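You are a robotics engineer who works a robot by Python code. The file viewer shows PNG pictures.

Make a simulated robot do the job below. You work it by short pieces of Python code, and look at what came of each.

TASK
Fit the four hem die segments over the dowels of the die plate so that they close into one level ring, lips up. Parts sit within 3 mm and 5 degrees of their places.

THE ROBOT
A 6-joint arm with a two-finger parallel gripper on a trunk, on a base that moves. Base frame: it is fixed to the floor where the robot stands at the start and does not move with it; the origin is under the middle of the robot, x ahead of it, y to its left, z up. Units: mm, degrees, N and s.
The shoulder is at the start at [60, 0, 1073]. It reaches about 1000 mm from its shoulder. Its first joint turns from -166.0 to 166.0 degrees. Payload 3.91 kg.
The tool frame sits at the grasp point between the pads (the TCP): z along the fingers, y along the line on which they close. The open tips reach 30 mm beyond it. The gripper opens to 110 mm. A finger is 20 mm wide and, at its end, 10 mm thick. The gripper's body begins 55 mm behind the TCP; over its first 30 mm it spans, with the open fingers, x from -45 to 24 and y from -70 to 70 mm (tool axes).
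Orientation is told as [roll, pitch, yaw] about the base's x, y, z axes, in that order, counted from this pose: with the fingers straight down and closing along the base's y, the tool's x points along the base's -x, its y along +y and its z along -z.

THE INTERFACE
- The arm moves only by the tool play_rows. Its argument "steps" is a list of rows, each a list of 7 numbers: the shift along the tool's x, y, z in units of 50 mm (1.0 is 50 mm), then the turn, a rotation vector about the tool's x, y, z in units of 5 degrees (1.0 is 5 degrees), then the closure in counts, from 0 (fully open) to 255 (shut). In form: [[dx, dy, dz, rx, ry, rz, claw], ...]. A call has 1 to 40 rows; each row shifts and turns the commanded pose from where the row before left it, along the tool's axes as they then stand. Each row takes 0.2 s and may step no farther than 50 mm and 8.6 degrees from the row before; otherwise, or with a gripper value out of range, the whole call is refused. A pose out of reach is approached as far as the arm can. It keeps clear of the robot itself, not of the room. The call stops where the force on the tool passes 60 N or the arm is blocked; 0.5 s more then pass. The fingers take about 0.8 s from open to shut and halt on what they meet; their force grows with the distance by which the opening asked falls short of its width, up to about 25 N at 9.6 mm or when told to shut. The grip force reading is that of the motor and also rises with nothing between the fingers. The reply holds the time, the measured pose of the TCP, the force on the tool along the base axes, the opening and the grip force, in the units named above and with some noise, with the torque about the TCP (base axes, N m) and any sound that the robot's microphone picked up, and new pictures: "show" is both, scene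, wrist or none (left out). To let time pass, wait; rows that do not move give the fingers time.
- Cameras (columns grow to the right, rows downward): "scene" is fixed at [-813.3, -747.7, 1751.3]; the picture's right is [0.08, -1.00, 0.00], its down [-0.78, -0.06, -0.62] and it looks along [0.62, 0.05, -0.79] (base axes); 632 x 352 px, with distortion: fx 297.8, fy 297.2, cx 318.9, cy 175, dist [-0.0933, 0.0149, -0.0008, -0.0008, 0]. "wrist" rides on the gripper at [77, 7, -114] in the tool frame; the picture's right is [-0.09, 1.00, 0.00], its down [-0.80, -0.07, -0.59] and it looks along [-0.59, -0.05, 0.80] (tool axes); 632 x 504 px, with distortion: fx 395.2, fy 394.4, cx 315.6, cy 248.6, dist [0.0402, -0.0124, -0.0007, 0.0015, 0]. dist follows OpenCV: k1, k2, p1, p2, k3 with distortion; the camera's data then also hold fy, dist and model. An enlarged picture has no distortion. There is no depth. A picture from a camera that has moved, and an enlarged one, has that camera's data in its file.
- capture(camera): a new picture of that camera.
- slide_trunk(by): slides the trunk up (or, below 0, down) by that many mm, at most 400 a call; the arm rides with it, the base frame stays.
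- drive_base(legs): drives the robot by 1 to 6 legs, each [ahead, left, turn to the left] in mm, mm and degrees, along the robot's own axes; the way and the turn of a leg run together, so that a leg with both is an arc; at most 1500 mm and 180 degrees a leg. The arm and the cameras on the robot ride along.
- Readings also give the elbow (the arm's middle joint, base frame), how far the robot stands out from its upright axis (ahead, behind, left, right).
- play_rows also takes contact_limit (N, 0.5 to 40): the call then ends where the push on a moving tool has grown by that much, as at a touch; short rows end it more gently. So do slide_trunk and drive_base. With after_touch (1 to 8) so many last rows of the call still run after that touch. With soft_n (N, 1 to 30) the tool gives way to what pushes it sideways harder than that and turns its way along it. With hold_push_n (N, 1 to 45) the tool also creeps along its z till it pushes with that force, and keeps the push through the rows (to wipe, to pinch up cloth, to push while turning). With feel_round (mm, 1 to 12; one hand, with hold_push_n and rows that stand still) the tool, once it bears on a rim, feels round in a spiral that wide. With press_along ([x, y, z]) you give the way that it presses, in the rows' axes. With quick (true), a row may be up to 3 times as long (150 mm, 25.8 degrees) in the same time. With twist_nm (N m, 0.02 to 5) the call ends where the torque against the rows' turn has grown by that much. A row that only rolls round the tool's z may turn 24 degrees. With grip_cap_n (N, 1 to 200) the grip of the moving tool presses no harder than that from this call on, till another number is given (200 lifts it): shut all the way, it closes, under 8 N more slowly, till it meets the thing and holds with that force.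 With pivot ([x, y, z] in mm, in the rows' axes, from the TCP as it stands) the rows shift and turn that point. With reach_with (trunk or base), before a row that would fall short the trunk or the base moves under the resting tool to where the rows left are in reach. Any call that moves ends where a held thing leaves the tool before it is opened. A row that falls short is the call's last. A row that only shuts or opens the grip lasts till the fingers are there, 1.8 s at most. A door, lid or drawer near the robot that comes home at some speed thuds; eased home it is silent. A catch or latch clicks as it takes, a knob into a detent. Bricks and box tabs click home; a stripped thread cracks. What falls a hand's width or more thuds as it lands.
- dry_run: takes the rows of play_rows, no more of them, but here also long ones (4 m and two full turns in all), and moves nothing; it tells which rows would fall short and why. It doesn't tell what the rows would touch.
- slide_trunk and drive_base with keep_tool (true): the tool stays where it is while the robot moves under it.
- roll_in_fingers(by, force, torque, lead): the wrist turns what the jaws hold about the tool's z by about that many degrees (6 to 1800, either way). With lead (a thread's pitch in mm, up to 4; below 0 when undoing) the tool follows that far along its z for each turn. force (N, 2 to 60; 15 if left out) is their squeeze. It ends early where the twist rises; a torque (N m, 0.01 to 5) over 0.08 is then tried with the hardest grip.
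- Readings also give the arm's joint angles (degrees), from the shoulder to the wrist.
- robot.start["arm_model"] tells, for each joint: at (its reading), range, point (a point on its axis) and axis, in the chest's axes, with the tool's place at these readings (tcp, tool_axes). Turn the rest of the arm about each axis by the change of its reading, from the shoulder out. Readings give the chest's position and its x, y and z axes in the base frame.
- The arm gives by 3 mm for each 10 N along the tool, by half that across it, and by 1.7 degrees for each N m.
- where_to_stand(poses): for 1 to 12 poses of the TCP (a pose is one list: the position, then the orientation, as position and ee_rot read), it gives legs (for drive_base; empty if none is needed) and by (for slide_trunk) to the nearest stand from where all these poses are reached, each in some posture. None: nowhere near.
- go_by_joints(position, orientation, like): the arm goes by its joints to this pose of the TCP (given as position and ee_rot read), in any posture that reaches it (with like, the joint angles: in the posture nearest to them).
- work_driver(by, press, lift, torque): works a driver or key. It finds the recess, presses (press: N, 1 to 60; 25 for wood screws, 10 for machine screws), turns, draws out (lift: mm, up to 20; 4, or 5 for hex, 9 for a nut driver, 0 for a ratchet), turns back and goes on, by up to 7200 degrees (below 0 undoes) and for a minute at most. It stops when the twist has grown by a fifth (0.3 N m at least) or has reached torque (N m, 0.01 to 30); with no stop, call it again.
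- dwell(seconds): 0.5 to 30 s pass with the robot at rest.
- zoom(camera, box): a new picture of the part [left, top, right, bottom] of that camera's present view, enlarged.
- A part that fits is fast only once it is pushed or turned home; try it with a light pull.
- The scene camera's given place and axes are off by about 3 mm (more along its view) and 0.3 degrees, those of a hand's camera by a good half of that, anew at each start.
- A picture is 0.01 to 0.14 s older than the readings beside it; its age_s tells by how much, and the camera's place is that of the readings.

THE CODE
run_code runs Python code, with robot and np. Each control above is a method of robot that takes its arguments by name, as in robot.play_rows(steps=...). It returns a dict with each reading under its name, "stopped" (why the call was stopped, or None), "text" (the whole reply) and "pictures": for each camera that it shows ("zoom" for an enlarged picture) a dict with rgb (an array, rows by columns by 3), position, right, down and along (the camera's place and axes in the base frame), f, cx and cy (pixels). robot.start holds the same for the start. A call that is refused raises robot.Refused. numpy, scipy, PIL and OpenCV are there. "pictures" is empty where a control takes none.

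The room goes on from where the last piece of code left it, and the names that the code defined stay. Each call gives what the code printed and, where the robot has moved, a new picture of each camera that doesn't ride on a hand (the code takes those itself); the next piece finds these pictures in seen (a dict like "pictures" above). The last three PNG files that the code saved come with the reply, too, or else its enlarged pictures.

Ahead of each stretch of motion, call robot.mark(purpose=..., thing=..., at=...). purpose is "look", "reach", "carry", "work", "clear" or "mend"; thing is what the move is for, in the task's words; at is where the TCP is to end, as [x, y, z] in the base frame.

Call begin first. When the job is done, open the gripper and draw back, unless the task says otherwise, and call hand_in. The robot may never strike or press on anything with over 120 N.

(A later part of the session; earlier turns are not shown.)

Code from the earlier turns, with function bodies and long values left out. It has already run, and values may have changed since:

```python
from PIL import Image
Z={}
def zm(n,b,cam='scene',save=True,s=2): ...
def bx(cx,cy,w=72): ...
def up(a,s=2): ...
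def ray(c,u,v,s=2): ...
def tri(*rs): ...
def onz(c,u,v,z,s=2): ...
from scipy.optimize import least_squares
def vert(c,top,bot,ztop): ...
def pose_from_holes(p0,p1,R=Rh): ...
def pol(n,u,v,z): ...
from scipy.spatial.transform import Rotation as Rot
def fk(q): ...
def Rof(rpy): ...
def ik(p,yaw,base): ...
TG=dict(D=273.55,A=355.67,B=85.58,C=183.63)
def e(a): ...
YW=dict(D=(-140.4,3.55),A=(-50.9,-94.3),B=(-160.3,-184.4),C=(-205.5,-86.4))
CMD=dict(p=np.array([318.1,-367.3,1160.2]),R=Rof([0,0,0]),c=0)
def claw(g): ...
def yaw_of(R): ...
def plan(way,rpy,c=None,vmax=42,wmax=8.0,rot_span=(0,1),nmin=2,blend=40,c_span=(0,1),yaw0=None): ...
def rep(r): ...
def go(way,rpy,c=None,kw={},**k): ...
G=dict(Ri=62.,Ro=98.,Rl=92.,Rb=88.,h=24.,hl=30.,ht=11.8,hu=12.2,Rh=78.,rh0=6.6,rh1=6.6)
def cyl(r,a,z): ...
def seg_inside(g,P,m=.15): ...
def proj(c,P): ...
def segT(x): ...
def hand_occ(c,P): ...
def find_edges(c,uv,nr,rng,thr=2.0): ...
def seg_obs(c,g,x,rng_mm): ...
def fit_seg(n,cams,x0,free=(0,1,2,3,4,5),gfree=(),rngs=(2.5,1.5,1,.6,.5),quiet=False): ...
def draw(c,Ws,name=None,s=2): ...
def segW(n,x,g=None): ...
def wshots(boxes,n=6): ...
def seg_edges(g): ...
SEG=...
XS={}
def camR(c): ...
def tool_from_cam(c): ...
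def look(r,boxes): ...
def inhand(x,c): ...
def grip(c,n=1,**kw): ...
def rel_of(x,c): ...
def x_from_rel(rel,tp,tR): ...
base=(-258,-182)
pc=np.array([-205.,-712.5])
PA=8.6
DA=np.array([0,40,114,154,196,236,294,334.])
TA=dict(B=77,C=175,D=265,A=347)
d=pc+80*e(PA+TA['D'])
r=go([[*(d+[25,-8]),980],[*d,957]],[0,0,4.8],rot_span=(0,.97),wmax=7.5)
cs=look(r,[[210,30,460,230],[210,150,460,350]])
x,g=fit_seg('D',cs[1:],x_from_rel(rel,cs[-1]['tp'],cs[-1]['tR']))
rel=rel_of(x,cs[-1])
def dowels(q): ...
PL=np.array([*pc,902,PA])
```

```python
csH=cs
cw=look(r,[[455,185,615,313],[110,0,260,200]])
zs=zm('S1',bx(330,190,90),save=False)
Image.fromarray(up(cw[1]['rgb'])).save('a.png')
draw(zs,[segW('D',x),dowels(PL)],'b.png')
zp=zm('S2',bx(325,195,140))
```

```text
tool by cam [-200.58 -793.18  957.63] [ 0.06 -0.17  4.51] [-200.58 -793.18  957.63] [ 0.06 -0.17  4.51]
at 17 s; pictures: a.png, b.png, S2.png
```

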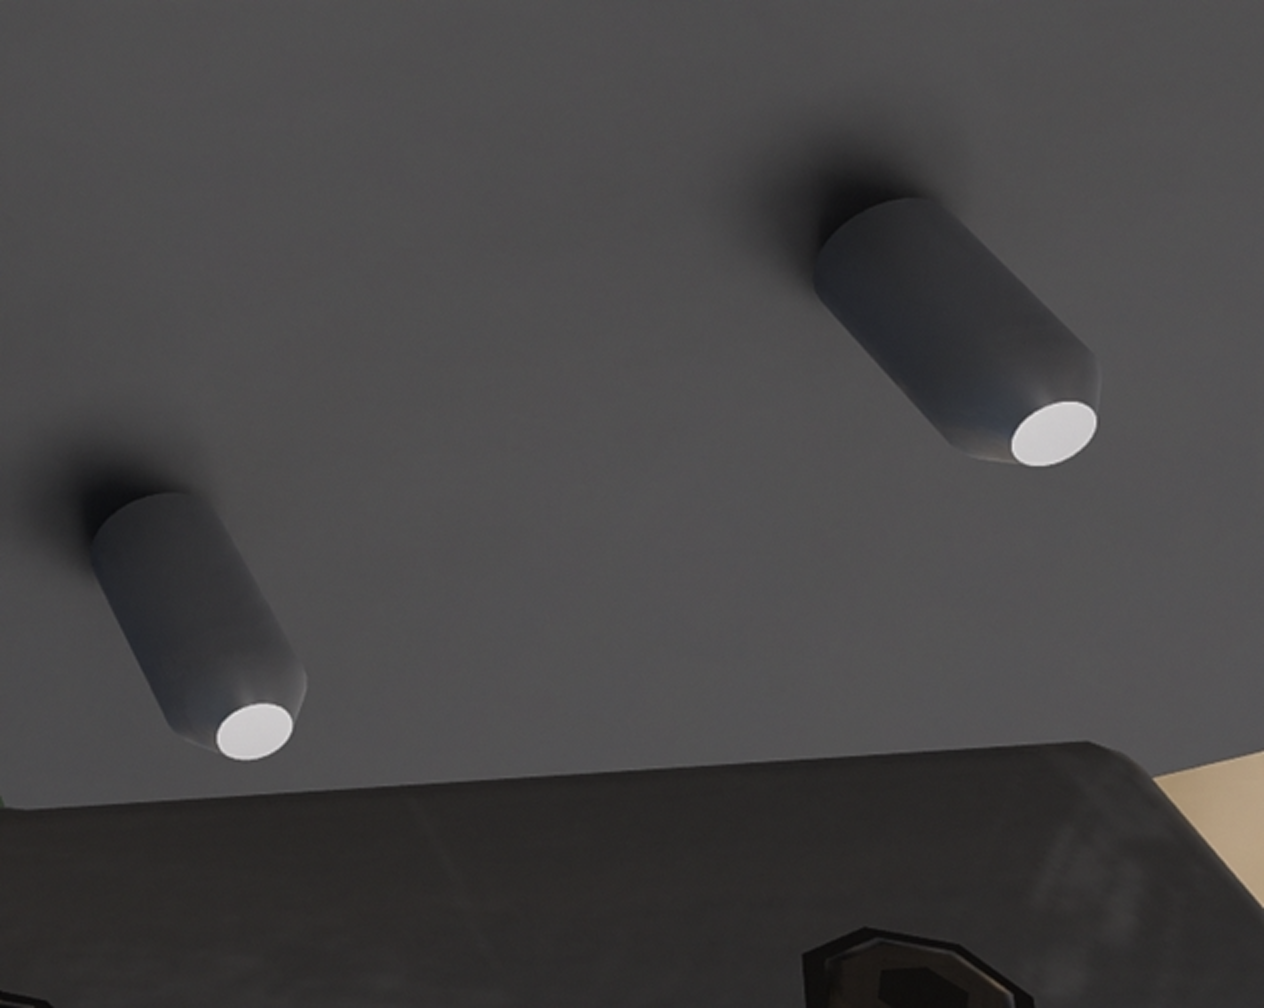

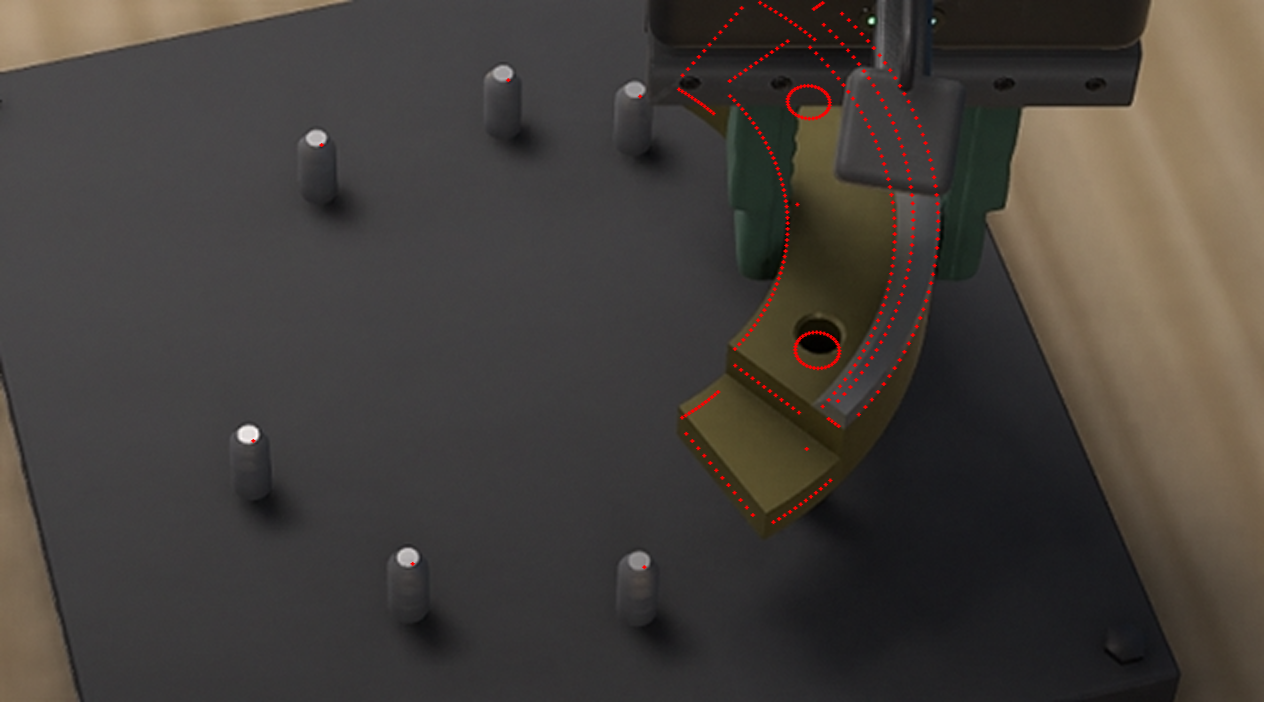

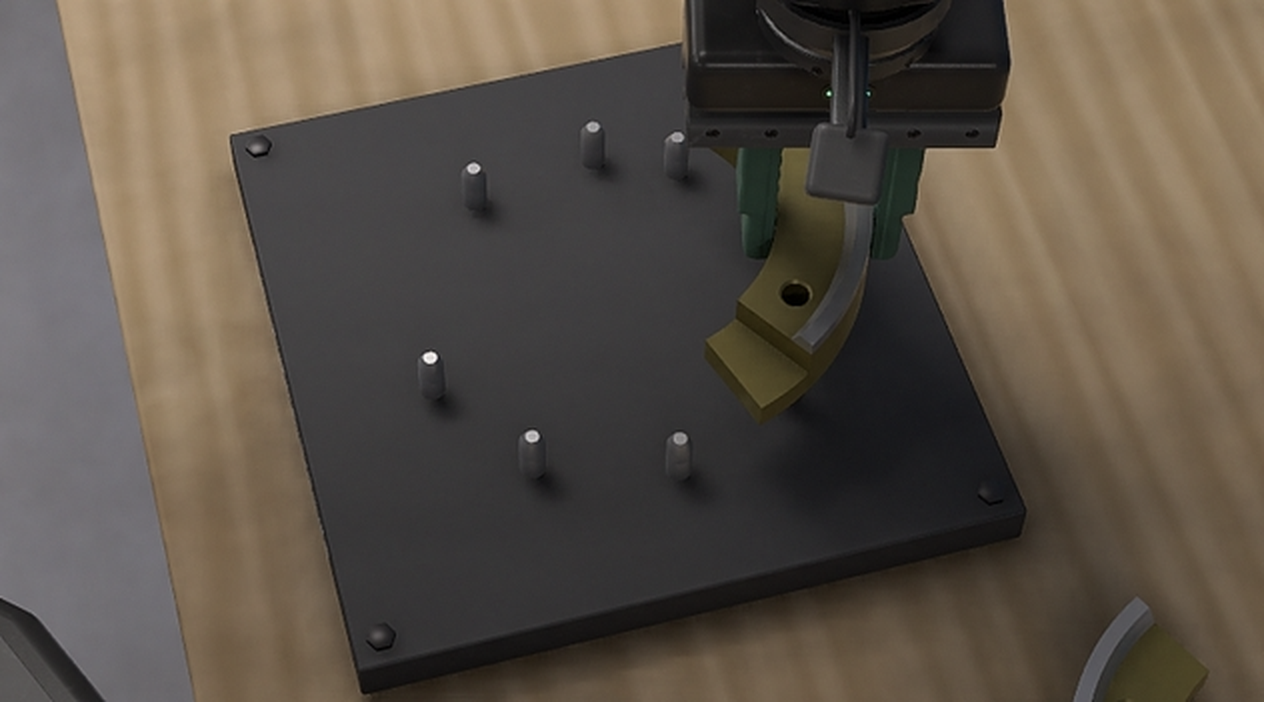

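```python
for q in [(231,135),(362,672),(1026,508)]: print(onz(zp,*q,881.5))
print(onz(Z['plate'],2*390.5,2*47.5,881.5))
PG=dict(rt=2.5,rd=5.,dh=22.,hs=140.,pa=11.,ox=0.,oy=0.,tap=5.)
def plT(q):
    return Rot.from_rotvec([q[3],q[4],0],degrees=True).as_matrix()@Rot.from_euler('z',q[5],degrees=True).as_matrix(),np.array(q[:3])
def pl_edges(g,cl,use_sides=True):
    E=[];K=[]
    for i,p in enumerate(cyl(78,DA,0)):
        E.append(p+cyl(g['rt'],np.linspace(0,345,24),0));K.append(i)
        a=np.degrees(np.arctan2(cl[1]-p[1],cl[0]-p[0]));b=np.degrees(np.arccos(min(1,g['rd']/np.hypot(*(cl-p)[:2]))))
        for s in (-1,1): E.append(p+cyl(g['rd'],a+s*b,np.linspace(-7,-g['dh']+2,6)));K.append(10+i)
        E.append(p+cyl(g['rd'],a+np.linspace(-70,70,8),-g['dh']));K.append(20+i)
    for k in range(4):
        a=g['pa']+90*k;t=np.linspace(-.93,.93,80)[:,None]
        xy=g['hs']*(e(a)+t*e(a+90))+[g['ox'],g['oy']];E.append(np.c_[xy,np.full(len(t),-g['dh'])]);K.append(30+k)
    return np.vstack(E),np.vstack([np.gradient(x,axis=0) for x in E]),np.concatenate([[i]*len(x) for i,x in zip(K,E)])
def pl_obs(c,g,q,rng_mm,segs,ids_ok):
    R,t=plT(q);cl=R.T@(c['position']-t);P,T,ids=pl_edges(g,cl);W=P@R.T+t
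    vis=~hand_occ(c,W)&np.isin(ids,ids_ok)
    for n,xs in segs:
        gs={**G,**SEG[n]};Rs,ts=segT(xs);Pl=(W-ts)@Rs;d=(c['position']-ts)@Rs-Pl;d/=np.linalg.norm(d,axis=1)[:,None]
        vis&=~seg_inside(gs,Pl[:,None]+d[:,None]*np.arange(0,200,1.)[None,:,None],m=-1.5).any(1)
    dep=(W-c['position'])@c['along'];vis&=dep>20
    uv=proj(c,W);tn=proj(c,W+.01*T@R.T)-uv;tn/=np.linalg.norm(tn,axis=1)[:,None];nr=tn[:,::-1]*[1,-1]
    hh,ww=c['rgb'].shape[:2];vis&=(uv[:,0]>4)&(uv[:,0]<ww-5)&(uv[:,1]>4)&(uv[:,1]<hh-5)
    vis&=dep/np.linalg.norm(W-c['position'],axis=1)>.6
    k=np.where(vis)[0]
    if len(k)==0: return k,uv[k],nr[k],cl
    o,ok=find_edges(c,uv[k],nr[k],max(1.5,rng_mm*c['f']/dep[k].mean()),thr=1.5)
    return k[ok],o[ok],nr[k][ok],cl
ALL=list(range(34));DOW=list(range(28));TOPS=list(range(8))
def fit_pl(cams,q0,free=(0,1,2,5),gfree=(),rngs=(1.5,1,.6,.5),segs=(),ids=ALL):
    g=dict(PG);q=np.array(q0,float);free=list(free)
    for rg in rngs:
        O=[pl_obs(c,g,q,rg,segs,ids) for c in cams]
        def un(v):
            xx=q.copy();xx[free]=v[:len(free)];return xx,{**g,**dict(zip(gfree,v[len(free):]))}
        def f(v):
            xx,gg=un(v);R,t=plT(xx)
            return np.concatenate([((proj(c,pl_edges(gg,cl)[0][k]@R.T+t)-o)*nr).sum(1) for c,(k,o,nr,cl) in zip(cams,O)])
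        s=least_squares(f,np.r_[q[free],[g[k] for k in gfree]],loss='soft_l1' if rg>1 else 'cauchy',f_scale=.5);q,g=un(s.x)
    print('plate',q,'n',len(s.fun),'med',np.median(np.abs(s.fun)).round(2),{k:round(float(g[k]),2) for k in gfree})
    return q,g
def plW(c,q,g=None):
    R,t=plT(q);return pl_edges(g or PG,R.T@(c['position']-t))[0]@R.T+t
qS,g=fit_pl([Z['P']],[-204.06,-711.2,903.6,0,0,8.6],gfree=('rt','rd','dh'),ids=DOW)
qS2,g=fit_pl([Z['P']],qS,free=range(6),gfree=('rt','rd','dh'),ids=DOW)
s=least_squares(lambda v:np.r_[(proj(cw[1],dowels(v)[:2])*2+.5-[[254.5,731],[1054,433.5]]).ravel()],PL);print(s.x)
qW,g=fit_pl([cw[1]],[*s.x[:3],0,0,s.x[3]],gfree=('rt','rd','dh'),ids=DOW,segs=[('D',x)])
xs,_=fit_seg('D',[zs],x+[2,0,3,0,0,0],free=(0,1,2,5))
draw(zs,[segW('D',xs),plW(zs,qS)],'b.png');draw(cw[1],[plW(cw[1],qW,g)],'a.png');
```

```text
[-125.72 -546.24  881.5 ]
[-370.07 -633.87  881.5 ]
[-281.52 -875.96  881.5 ]
[ -39.81 -789.08  881.5 ]
plate [-204.   -711.06  903.36    0.      0.      8.67] n 349 med 0.14 {'rt': 2.64, 'rd': 5.14, 'dh': 21.41}
plate [-203.52 -711.06  902.68    0.17   -0.15    8.69] n 346 med 0.08 {'rt': 2.64, 'rd': 5.13, 'dh': 21.55}
[-208.09 -710.62  902.14    8.71]
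plate [-209.84 -710.04  902.79    0.      0.      7.42] n 49 med 0.09 {'rt': 2.63, 'rd': 4.98, 'dh': 21.92}
D [-197.13 -792.86  922.98   -0.12   -0.07  -86.77] n 199 med 0.11 {}
at 17 s; pictures: b.png, a.png
```

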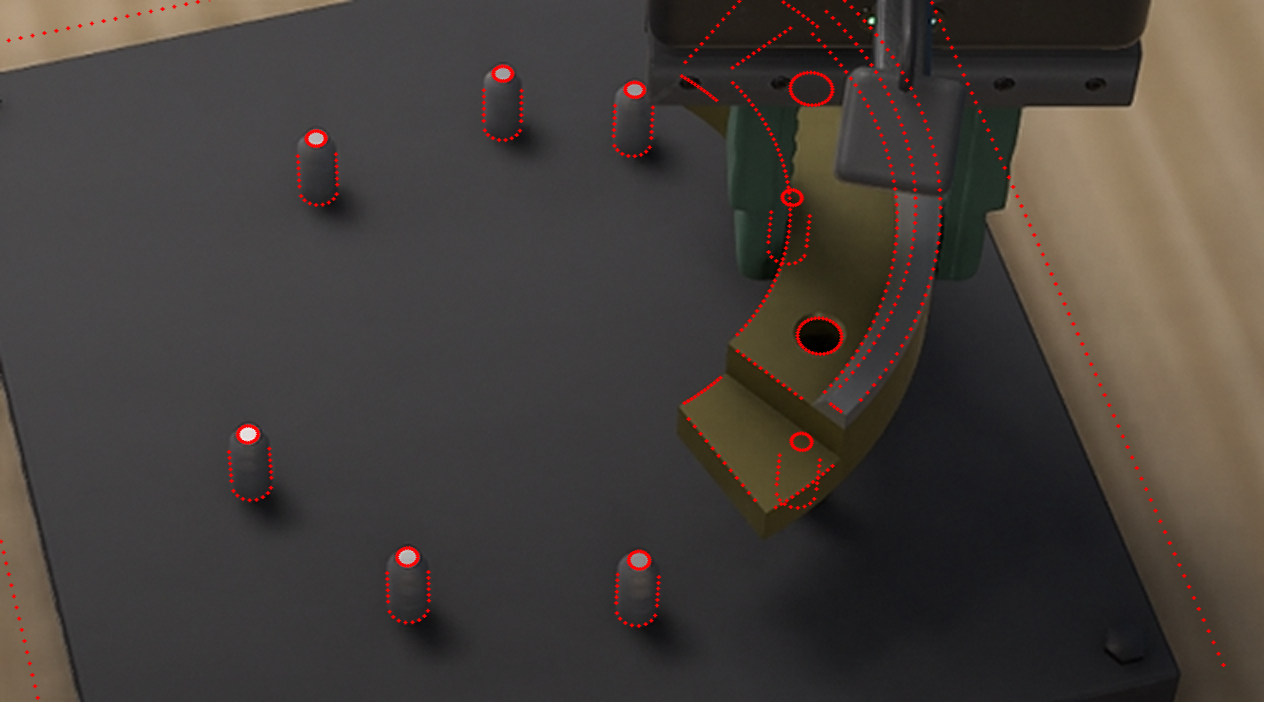

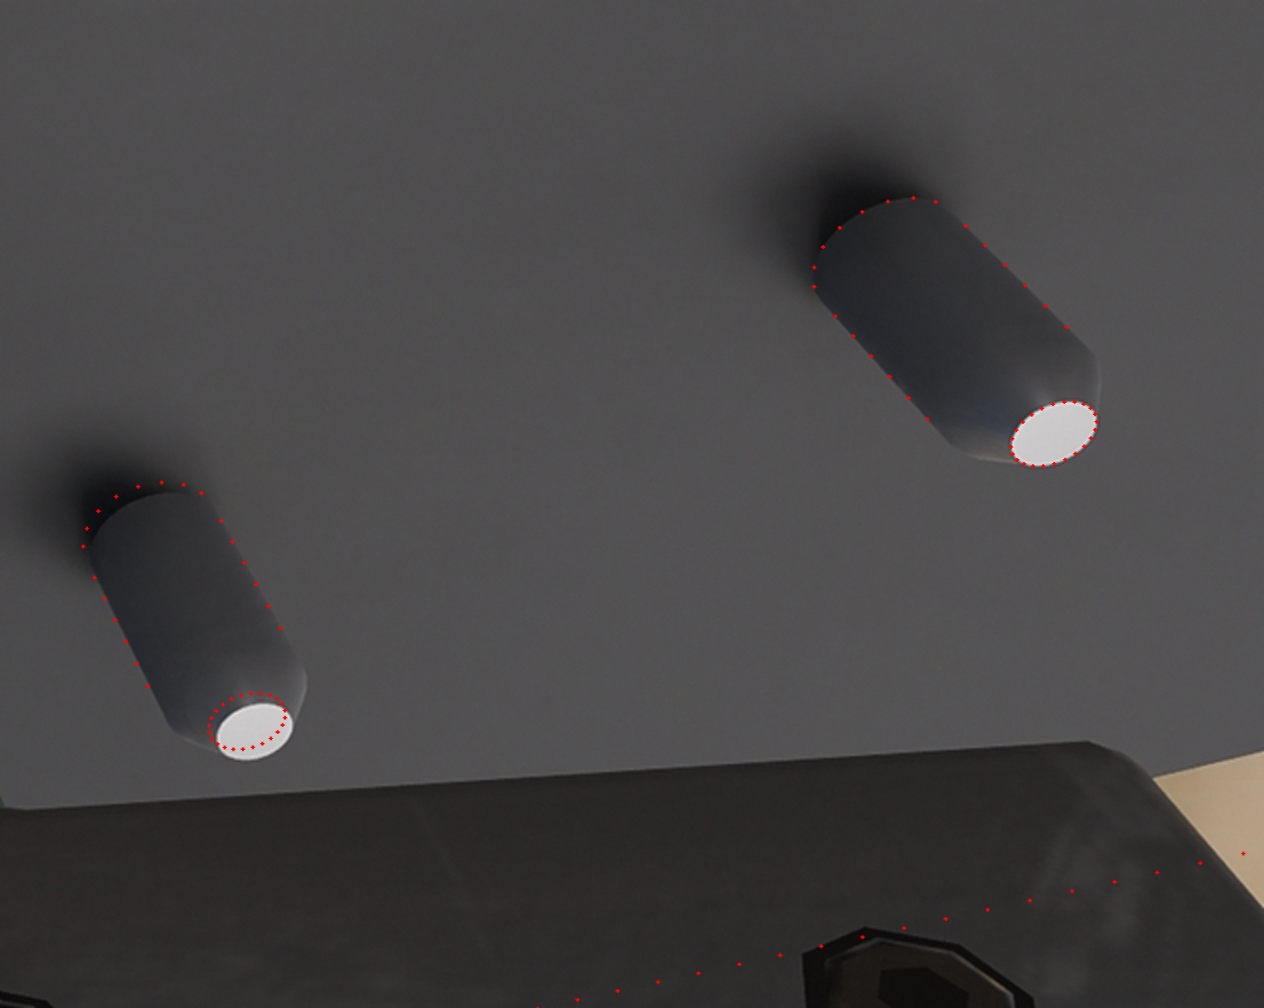

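```python
def hand_occ(c,P):
    if 'tp' not in c: return np.zeros(len(P),bool)
    s=np.linspace(0,1,200)[None,:,None];Q=(P[:,None]*(1-s)+c['position']*s-c['tp'])@c['tR']-[-1.8,.9,0]
    ay=np.abs(Q[...,1])-c['gap']/2
    f=(np.abs(Q[...,0])<11)&(ay>-1)&(ay<np.where(Q[...,2]>8,12,17))&(Q[...,2]<31)&(Q[...,2]>-60)
    b=(Q[...,0]<26)&(Q[...,0]>-45)&(Q[...,2]<-54)&(np.abs(Q[...,1])<70)
    return (f|b).any(1)
PG.update(rt=2.62,hs=129.5,dh=21.9)
qW,g=fit_pl([cw[1]],[*s.x[:3],0,0,s.x[3]],ids=DOW,segs=[('D',x)])
def target(n,q):
    R,t=plT(q);return t+R@cyl(80,TA[n],-PG['dh']),q[5]+TA[n]
def need(n,x,q):
    p,a=target(n,q);d=p-x[:3];da=(a-x[5]+180)%360-180;print('need',d,round(da,2),'tilt',q[3:5]-x[3:5]);return d,da
d,da=need('D',x,qW);d2,da2=need('D',xs,qS)
assert np.linalg.norm(d-d2)<1.5
d=.7*d+.3*d2
p=CMD['p']+d
r=go([p+[0,0,28],p+[0,0,-3]],[0,0,CMD['yaw']+da],vmax=5,blend=4,rot_span=(0,.3),kw=dict(contact_limit=11))
cs=look(r,[[210,30,460,230],[210,150,460,350],[472,185,632,313]])
x,g=fit_seg('D',cs[1:3],x_from_rel(rel,cs[-1]['tp'],cs[-1]['tR']));inhand(x,cs[-1])
draw(cs[0],[segW('D',x)],'a.png');
zs=zm('S1',bx(330,190,90))
```

```text
plate [-208.21 -710.79  902.3     0.      0.      8.69] n 64 med 0.18 {}
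need [ -2.39   1.79 -41.65] 0.38 tilt [0.12 0.07]
need [ -1.75   1.96 -41.52] 0.44 tilt [0.12 0.07]
12 rows; aim [-202.17 -790.5   912.39] [0, 0, np.float64(5.178343512503306)]
{'stopped': None, 'time_s': 19.8, 'position': [-203.9, -791.4, 915.3], 'ee_rot': [0.2, 0.0, 5.1], 'wrist_force': [0.5, -2.2, -2.9], 'moment': [0.1, -0.03, -0.18], 'finger_gap': 36.8, 'grip_force': 24.8, 'joint angles': [84.3, 55.7, 0.0, 66.6, 0.0, 57.7, -89.3]}
  >> joints allow a turn about the tool's z of [260.0, -80.0]
tool by cam [-204.21 -790.73  915.3 ] [ 0.14 -0.01  4.97] [-204.21 -790.73  915.3 ] [ 0.14 -0.01  4.97]
D [-204.41 -789.91  879.77   -0.02    0.06  -86.22] n 187 med 0.12 {}
grasp pt in tool [ 0.14  0.74 35.53] up in tool(deg) [-0.08  0.15] yaw off -1.1840090913680257
at 20 s; pictures: scene, a.png, S1.png
```

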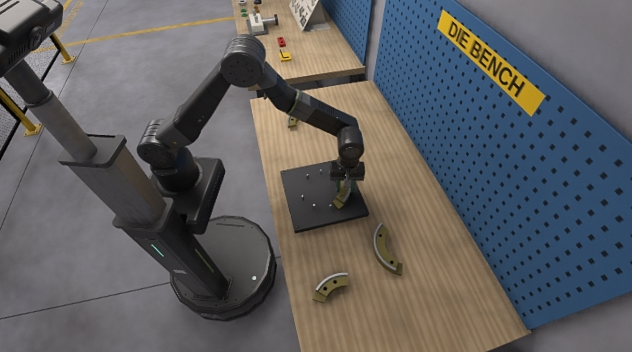

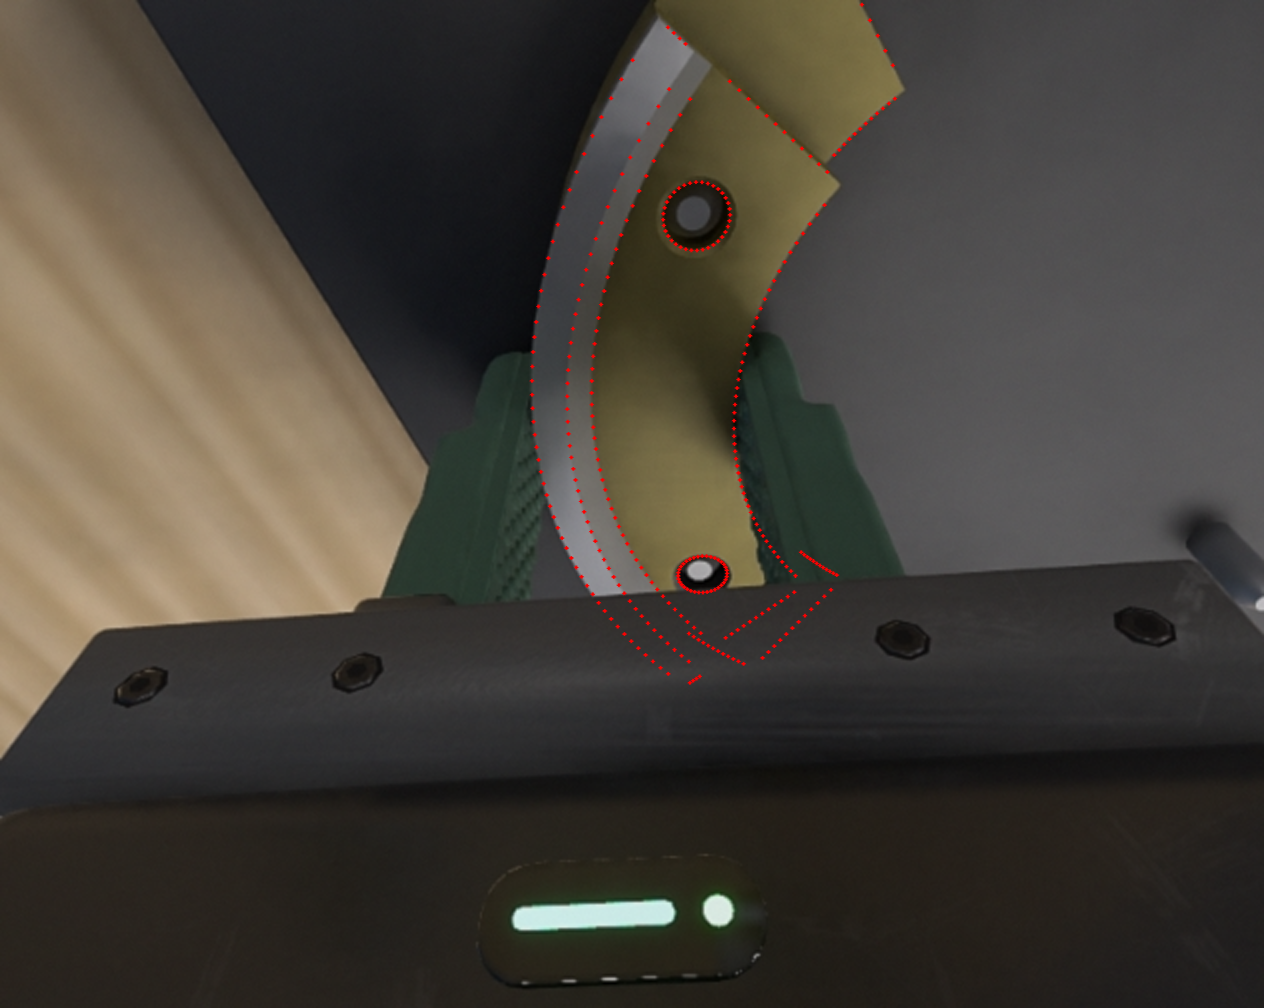

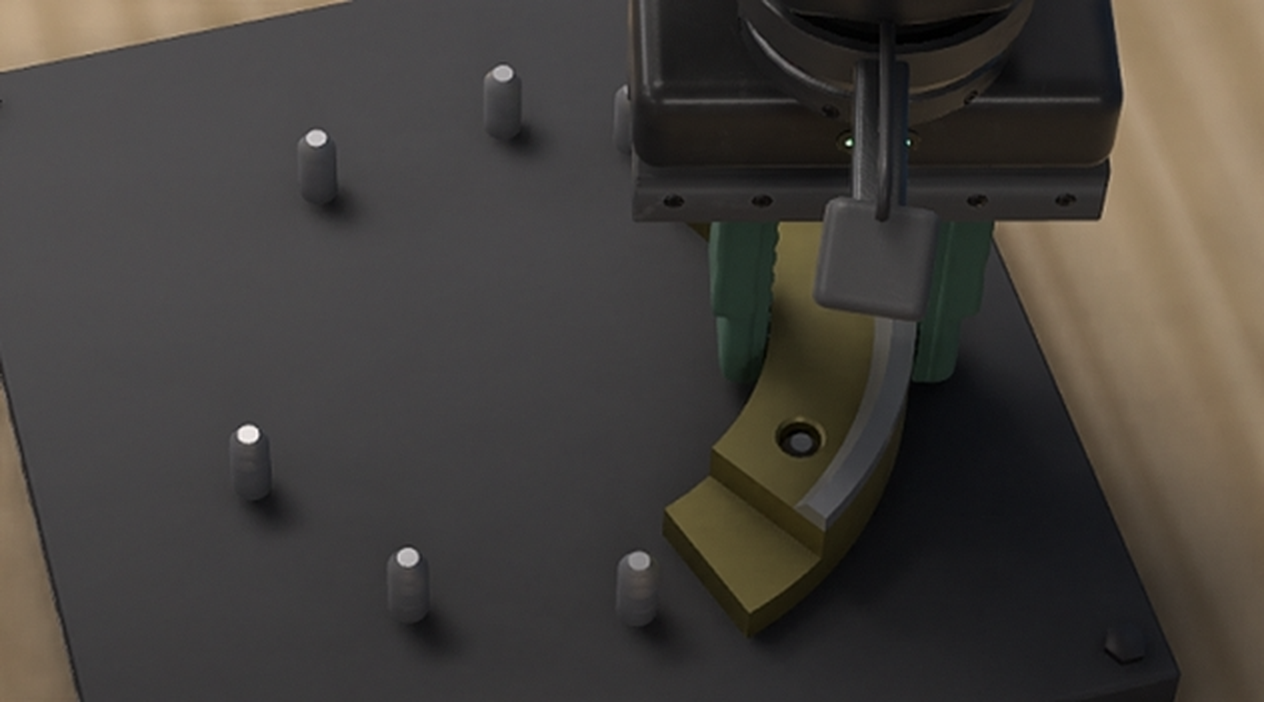

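```python
PLACED={'D':x.copy()}
robot.mark(purpose='clear',thing='hem die segment with two low tongues',at=[-203,-791,965])
r=grip(claw(60))
FO=np.array([-1.7,.75,35.3])
def grasp_tcp(xs,yaw): return np.array(xs[:3])-Rof([0,0,yaw])@FO
xa=XS['A']+[-3.5,0,0,0,0,0];xa[2]=859.5
gp=grasp_tcp(xa,-51.1)
robot.mark(purpose='reach',thing='short hem die segment',at=[*map(float,gp)])
r=go([[*CMD['p'][:2],985],[*gp[:2],985],[*gp[:2],950]],[0,0,-51.0],rot_span=(.15,.92),blend=30)
cs=look(r,[[215,10,425,178],[215,130,425,298]])
draw(cs[0],[segW('A',xa)],'b.png');
x,g=fit_seg('A',cs[1:],xa,free=(0,1,2,5),rngs=(4,3,2,1.5,1,.6,.5));inhand(x,cs[-1])
draw(cs[0],[segW('A',x)],'a.png');
```

```text
{'stopped': None, 'time_s': 21.0, 'position': [-204.2, -791.4, 915.7], 'ee_rot': [0.3, -0.1, 5.1], 'wrist_force': [0.4, 0.6, 0.0], 'moment': [-0.04, 0.0, -0.04], 'finger_gap': 60.1, 'grip_force': 0.1, 'joint angles': [84.4, 55.8, 0.0, 66.3, 0.1, 58.0, -89.4]}
  >> mean force [0.36, -0.4, -2.57]
  >> joints allow a turn about the tool's z of [260.0, -80.0]
14 rows; aim [-539.5  -755.11  950.  ] [0, 0, -51.0]
{'stopped': None, 'time_s': 24.8, 'position': [-540.6, -757.9, 949.0], 'ee_rot': [-0.1, 0.0, -51.0], 'wrist_force': [-0.6, 0.3, -0.4], 'moment': [0.01, 0.0, -0.02], 'finger_gap': 60.1, 'grip_force': 0.0, 'joint angles': [115.0, 59.5, 0.0, 51.8, -0.2, 68.5, -63.9]}
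  >> joints allow a turn about the tool's z of [230.0, -100.0]
tool by cam [-541.43 -757.73  951.36] [ -0.01   0.1  -51.03] [-541.43 -757.73  951.36] [ -0.01   0.1  -51.03]
A [-541.05 -758.67  860.84    0.      0.     39.11] n 320 med 0.14 {}
grasp pt in tool [-1.14 -0.27 90.52] up in tool(deg) [ 0.1  -0.01] yaw off 0.13703373906949423
at 25 s; pictures: scene, b.png, a.png
```

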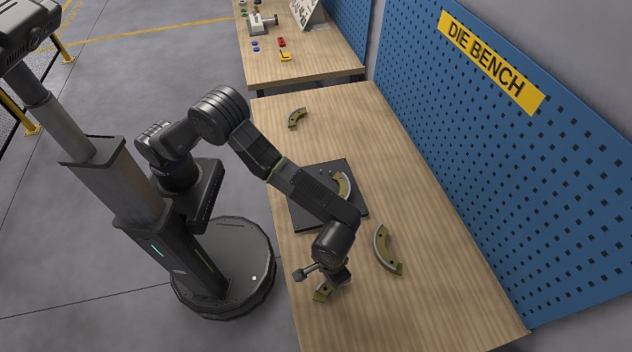

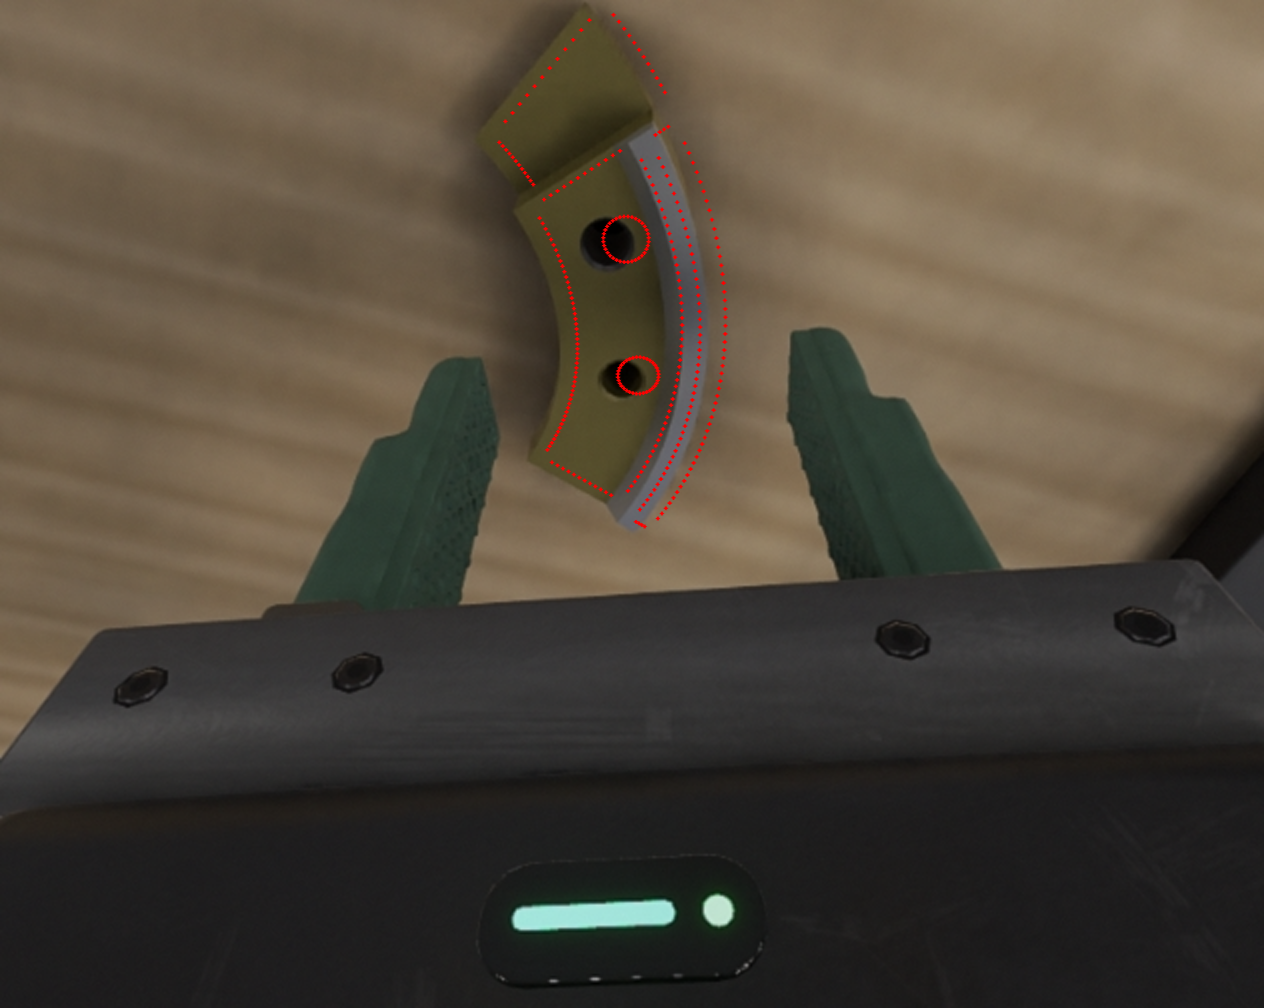

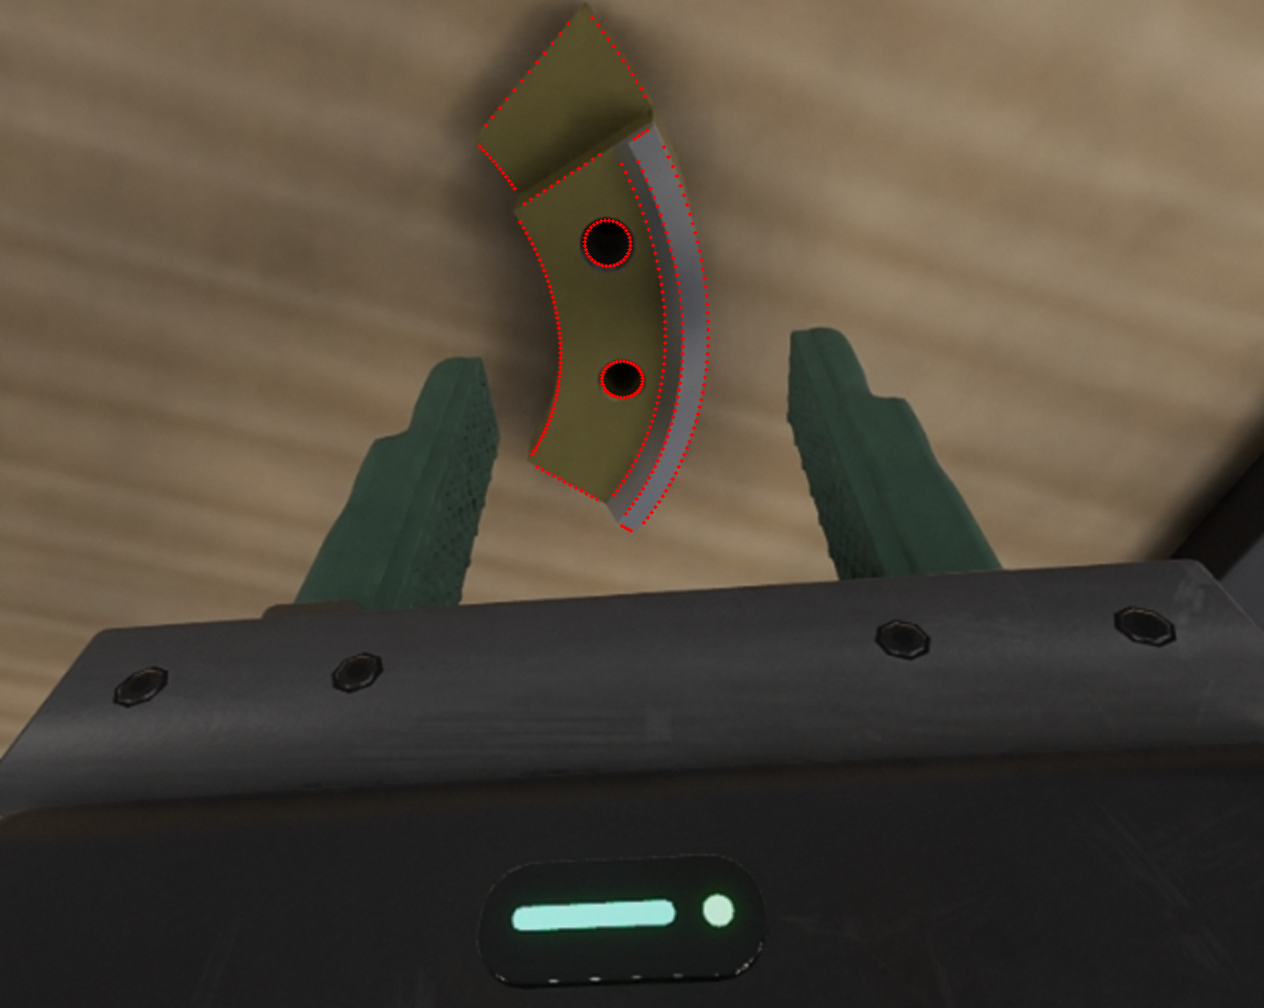

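```python
def down_to(n,x,c):
    yc=yaw_of(c['tR'])[2];dy=(x[5]-yc)%180-90
    d=grasp_tcp(x,yc+dy)-c['tp'];print('delta',d,dy);assert np.linalg.norm(d[:2])<9 and abs(dy)<3
    return go([CMD['p']+d],[0,0,CMD['yaw']+dy],vmax=25)
r=down_to('A',x,cs[-1])
BXo=[[170,30,420,230],[170,150,420,350]]
cs=look(r,BXo);x,g=fit_seg('A',cs[1:],x,rngs=(3,2,1.5,1,.6,.5));inhand(x,cs[-1]);rel=rel_of(x,cs[-1])
assert np.abs(rel[0]-FO).max()<2.5
r=grip(255)
cs=look(r,BXo);x,g=fit_seg('A',cs[1:],x_from_rel(rel,cs[-1]['tp'],cs[-1]['tR']));inhand(x,cs[-1]);rel=rel_of(x,cs[-1])
draw(cs[0],[segW('A',x)],'a.png');
```

```text
delta [ -1.27  -0.1  -55.22] 0.13703373906949423
4 rows; aim [-540.77 -755.21  894.78] [0, 0, np.float64(-50.862966260930506)]
{'stopped': None, 'time_s': 26.1, 'position': [-542.6, -757.7, 895.6], 'ee_rot': [-0.1, 0.0, -51.0], 'wrist_force': [0.0, 1.2, 0.2], 'moment': [0.0, -0.01, -0.01], 'finger_gap': 60.1, 'grip_force': 0.1, 'joint angles': [115.1, 63.9, 0.0, 52.8, -0.2, 63.1, -63.9]}
  >> joints allow a turn about the tool's z of [230.0, -100.0]
tool by cam [-542.05 -757.07  894.57] [ -0.1    0.03 -50.92] [-542.05 -757.07  894.57] [ -0.1    0.03 -50.92]
A [-540.18 -758.28  860.21   -0.02   -0.05   39.08] n 251 med 0.14 {}
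grasp pt in tool [-2.14  0.75 34.35] up in tool(deg) [ 0.08 -0.12] yaw off 0.0025076167126343307
{'stopped': None, 'time_s': 27.2, 'position': [-542.5, -757.1, 895.7], 'ee_rot': [0.1, 0.1, -51.0], 'wrist_force': [0.9, 0.9, 1.2], 'moment': [-0.23, -0.07, 0.06], 'finger_gap': 37.5, 'grip_force': 24.8, 'joint angles': [115.1, 63.9, 0.0, 52.7, -0.1, 63.4, -64.0]}
  >> mean force [-0.4, -0.16, 0.2]
  >> joints allow a turn about the tool's z of [230.0, -100.0]
tool by cam [-541.12 -756.25  895.09] [  0.09   0.07 -51.02] [-541.12 -756.25  895.09] [  0.09   0.07 -51.02]
A [-537.95 -756.84  859.75   -0.04   -0.07   37.75] n 227 med 0.11 {}
grasp pt in tool [-2.5   2.03 35.34] up in tool(deg) [0.15 0.06] yaw off -1.2293638766482502
at 27 s; pictures: scene, a.png
```

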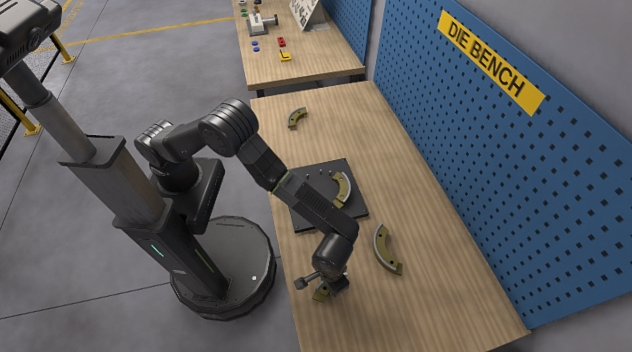

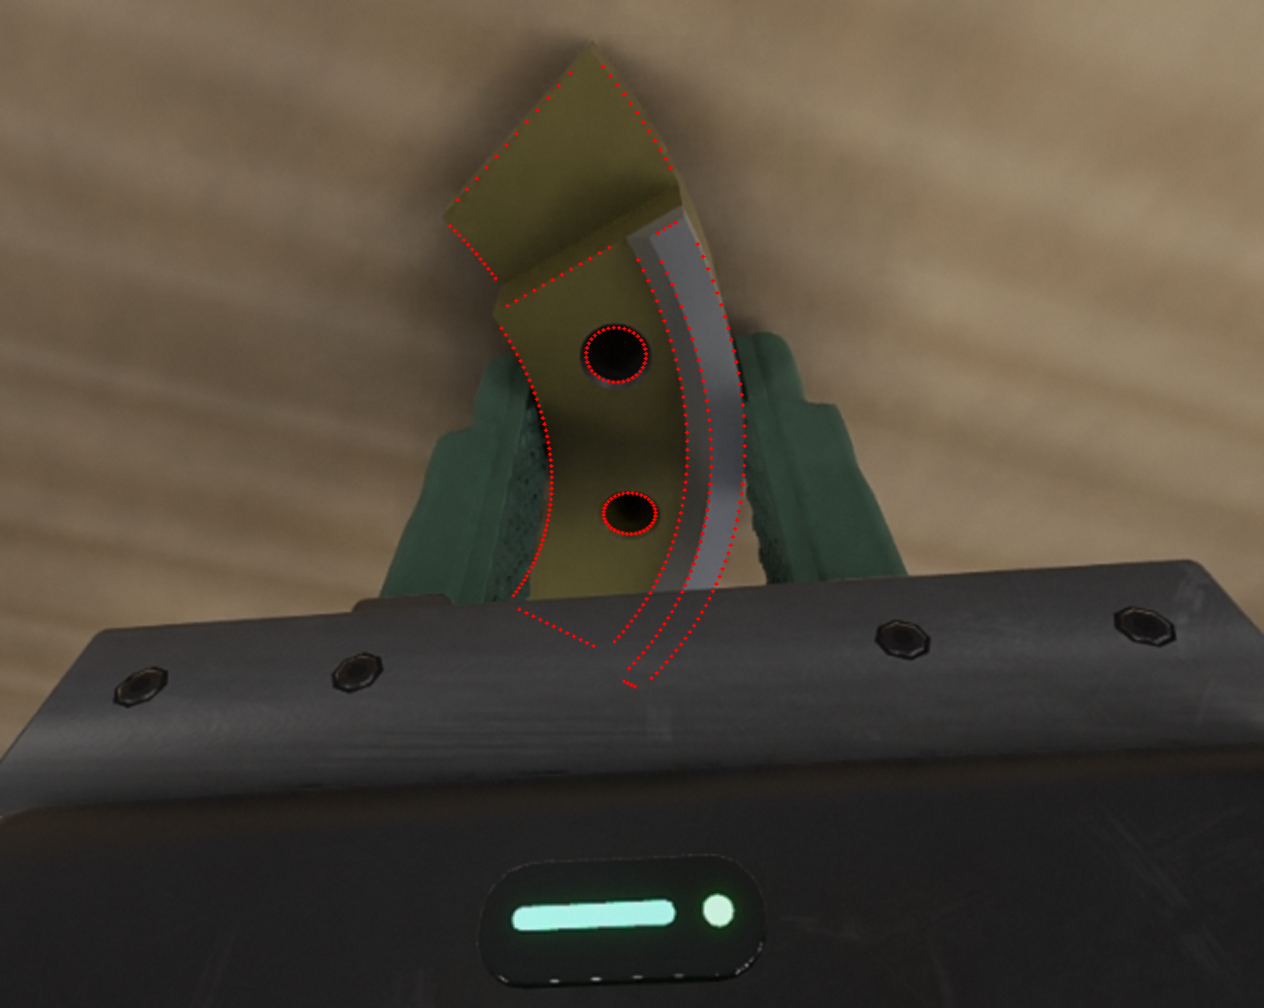

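```python
QP=np.array([-208.8,-710.6,902.0,0,0,8.69])
def hover_pose(n,rel,yaw_near,h=21):
    p,a=target(n,QP);xx=x_from_rel(rel,np.zeros(3),Rof([0,0,yaw_near]))
    yaw=yaw_near+(a-xx[5]+180)%360-180
    return p-Rof([0,0,yaw])@rel[0]+[0,0,h],yaw
hp,hy=hover_pose('A',rel,-94);print(hp,hy)
robot.mark(purpose='carry',thing='short hem die segment',at=[*map(float,hp-[0,0,21])])
hp=hp+[1.6,.5,0]
r=go([[*CMD['p'][:2],985],[*hp[:2],985],hp],[0,0,hy+.1],rot_span=(.15,.92),blend=35,vmax=38)
cs=look(r,BXo+[[0,0,200,160],[0,140,200,300]])
x,g=fit_seg('A',cs[1:3],x_from_rel(rel,cs[-1]['tp'],cs[-1]['tR']));inhand(x,cs[-1]);rel=rel_of(x,cs[-1])
def placed(n,q):
    p,a=target(n,q);return np.array([*p,q[3],q[4],a])
draw(cs[0],[segW('A',x),plW(cs[0],QP),segW('D',placed('D',QP))],'a.png');
zs=zm('S1',bx(325,178,100))
```

```text
[-130.92 -714.01  936.44] -93.08077398139221
17 rows; aim [-129.32 -713.51  936.44] [0, 0, np.float64(-92.98077398139222)]
{'stopped': None, 'time_s': 30.8, 'position': [-128.1, -714.5, 936.9], 'ee_rot': [-0.2, 0.0, -93.0], 'wrist_force': [0.8, 0.0, -1.0], 'moment': [0.06, 0.01, 0.04], 'finger_gap': 37.5, 'grip_force': 24.7, 'joint angles': [75.4, 46.7, 0.0, 81.3, -0.4, 51.9, 17.9]}
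  >> joints allow a turn about the tool's z of [150.0, -190.0]
tool by cam [-129.13 -713.96  936.4 ] [ -0.32   0.03 -92.99] [-129.13 -713.96  936.4 ] [ -0.32   0.03 -92.99]
A [-127.42 -716.55  901.09   -0.02    0.35   -4.23] n 228 med 0.12 {}
grasp pt in tool [-2.52  2.03 35.3 ] up in tool(deg) [0.07 0.03] yaw off -1.243721207455863
at 31 s; pictures: scene, a.png, S1.png
```

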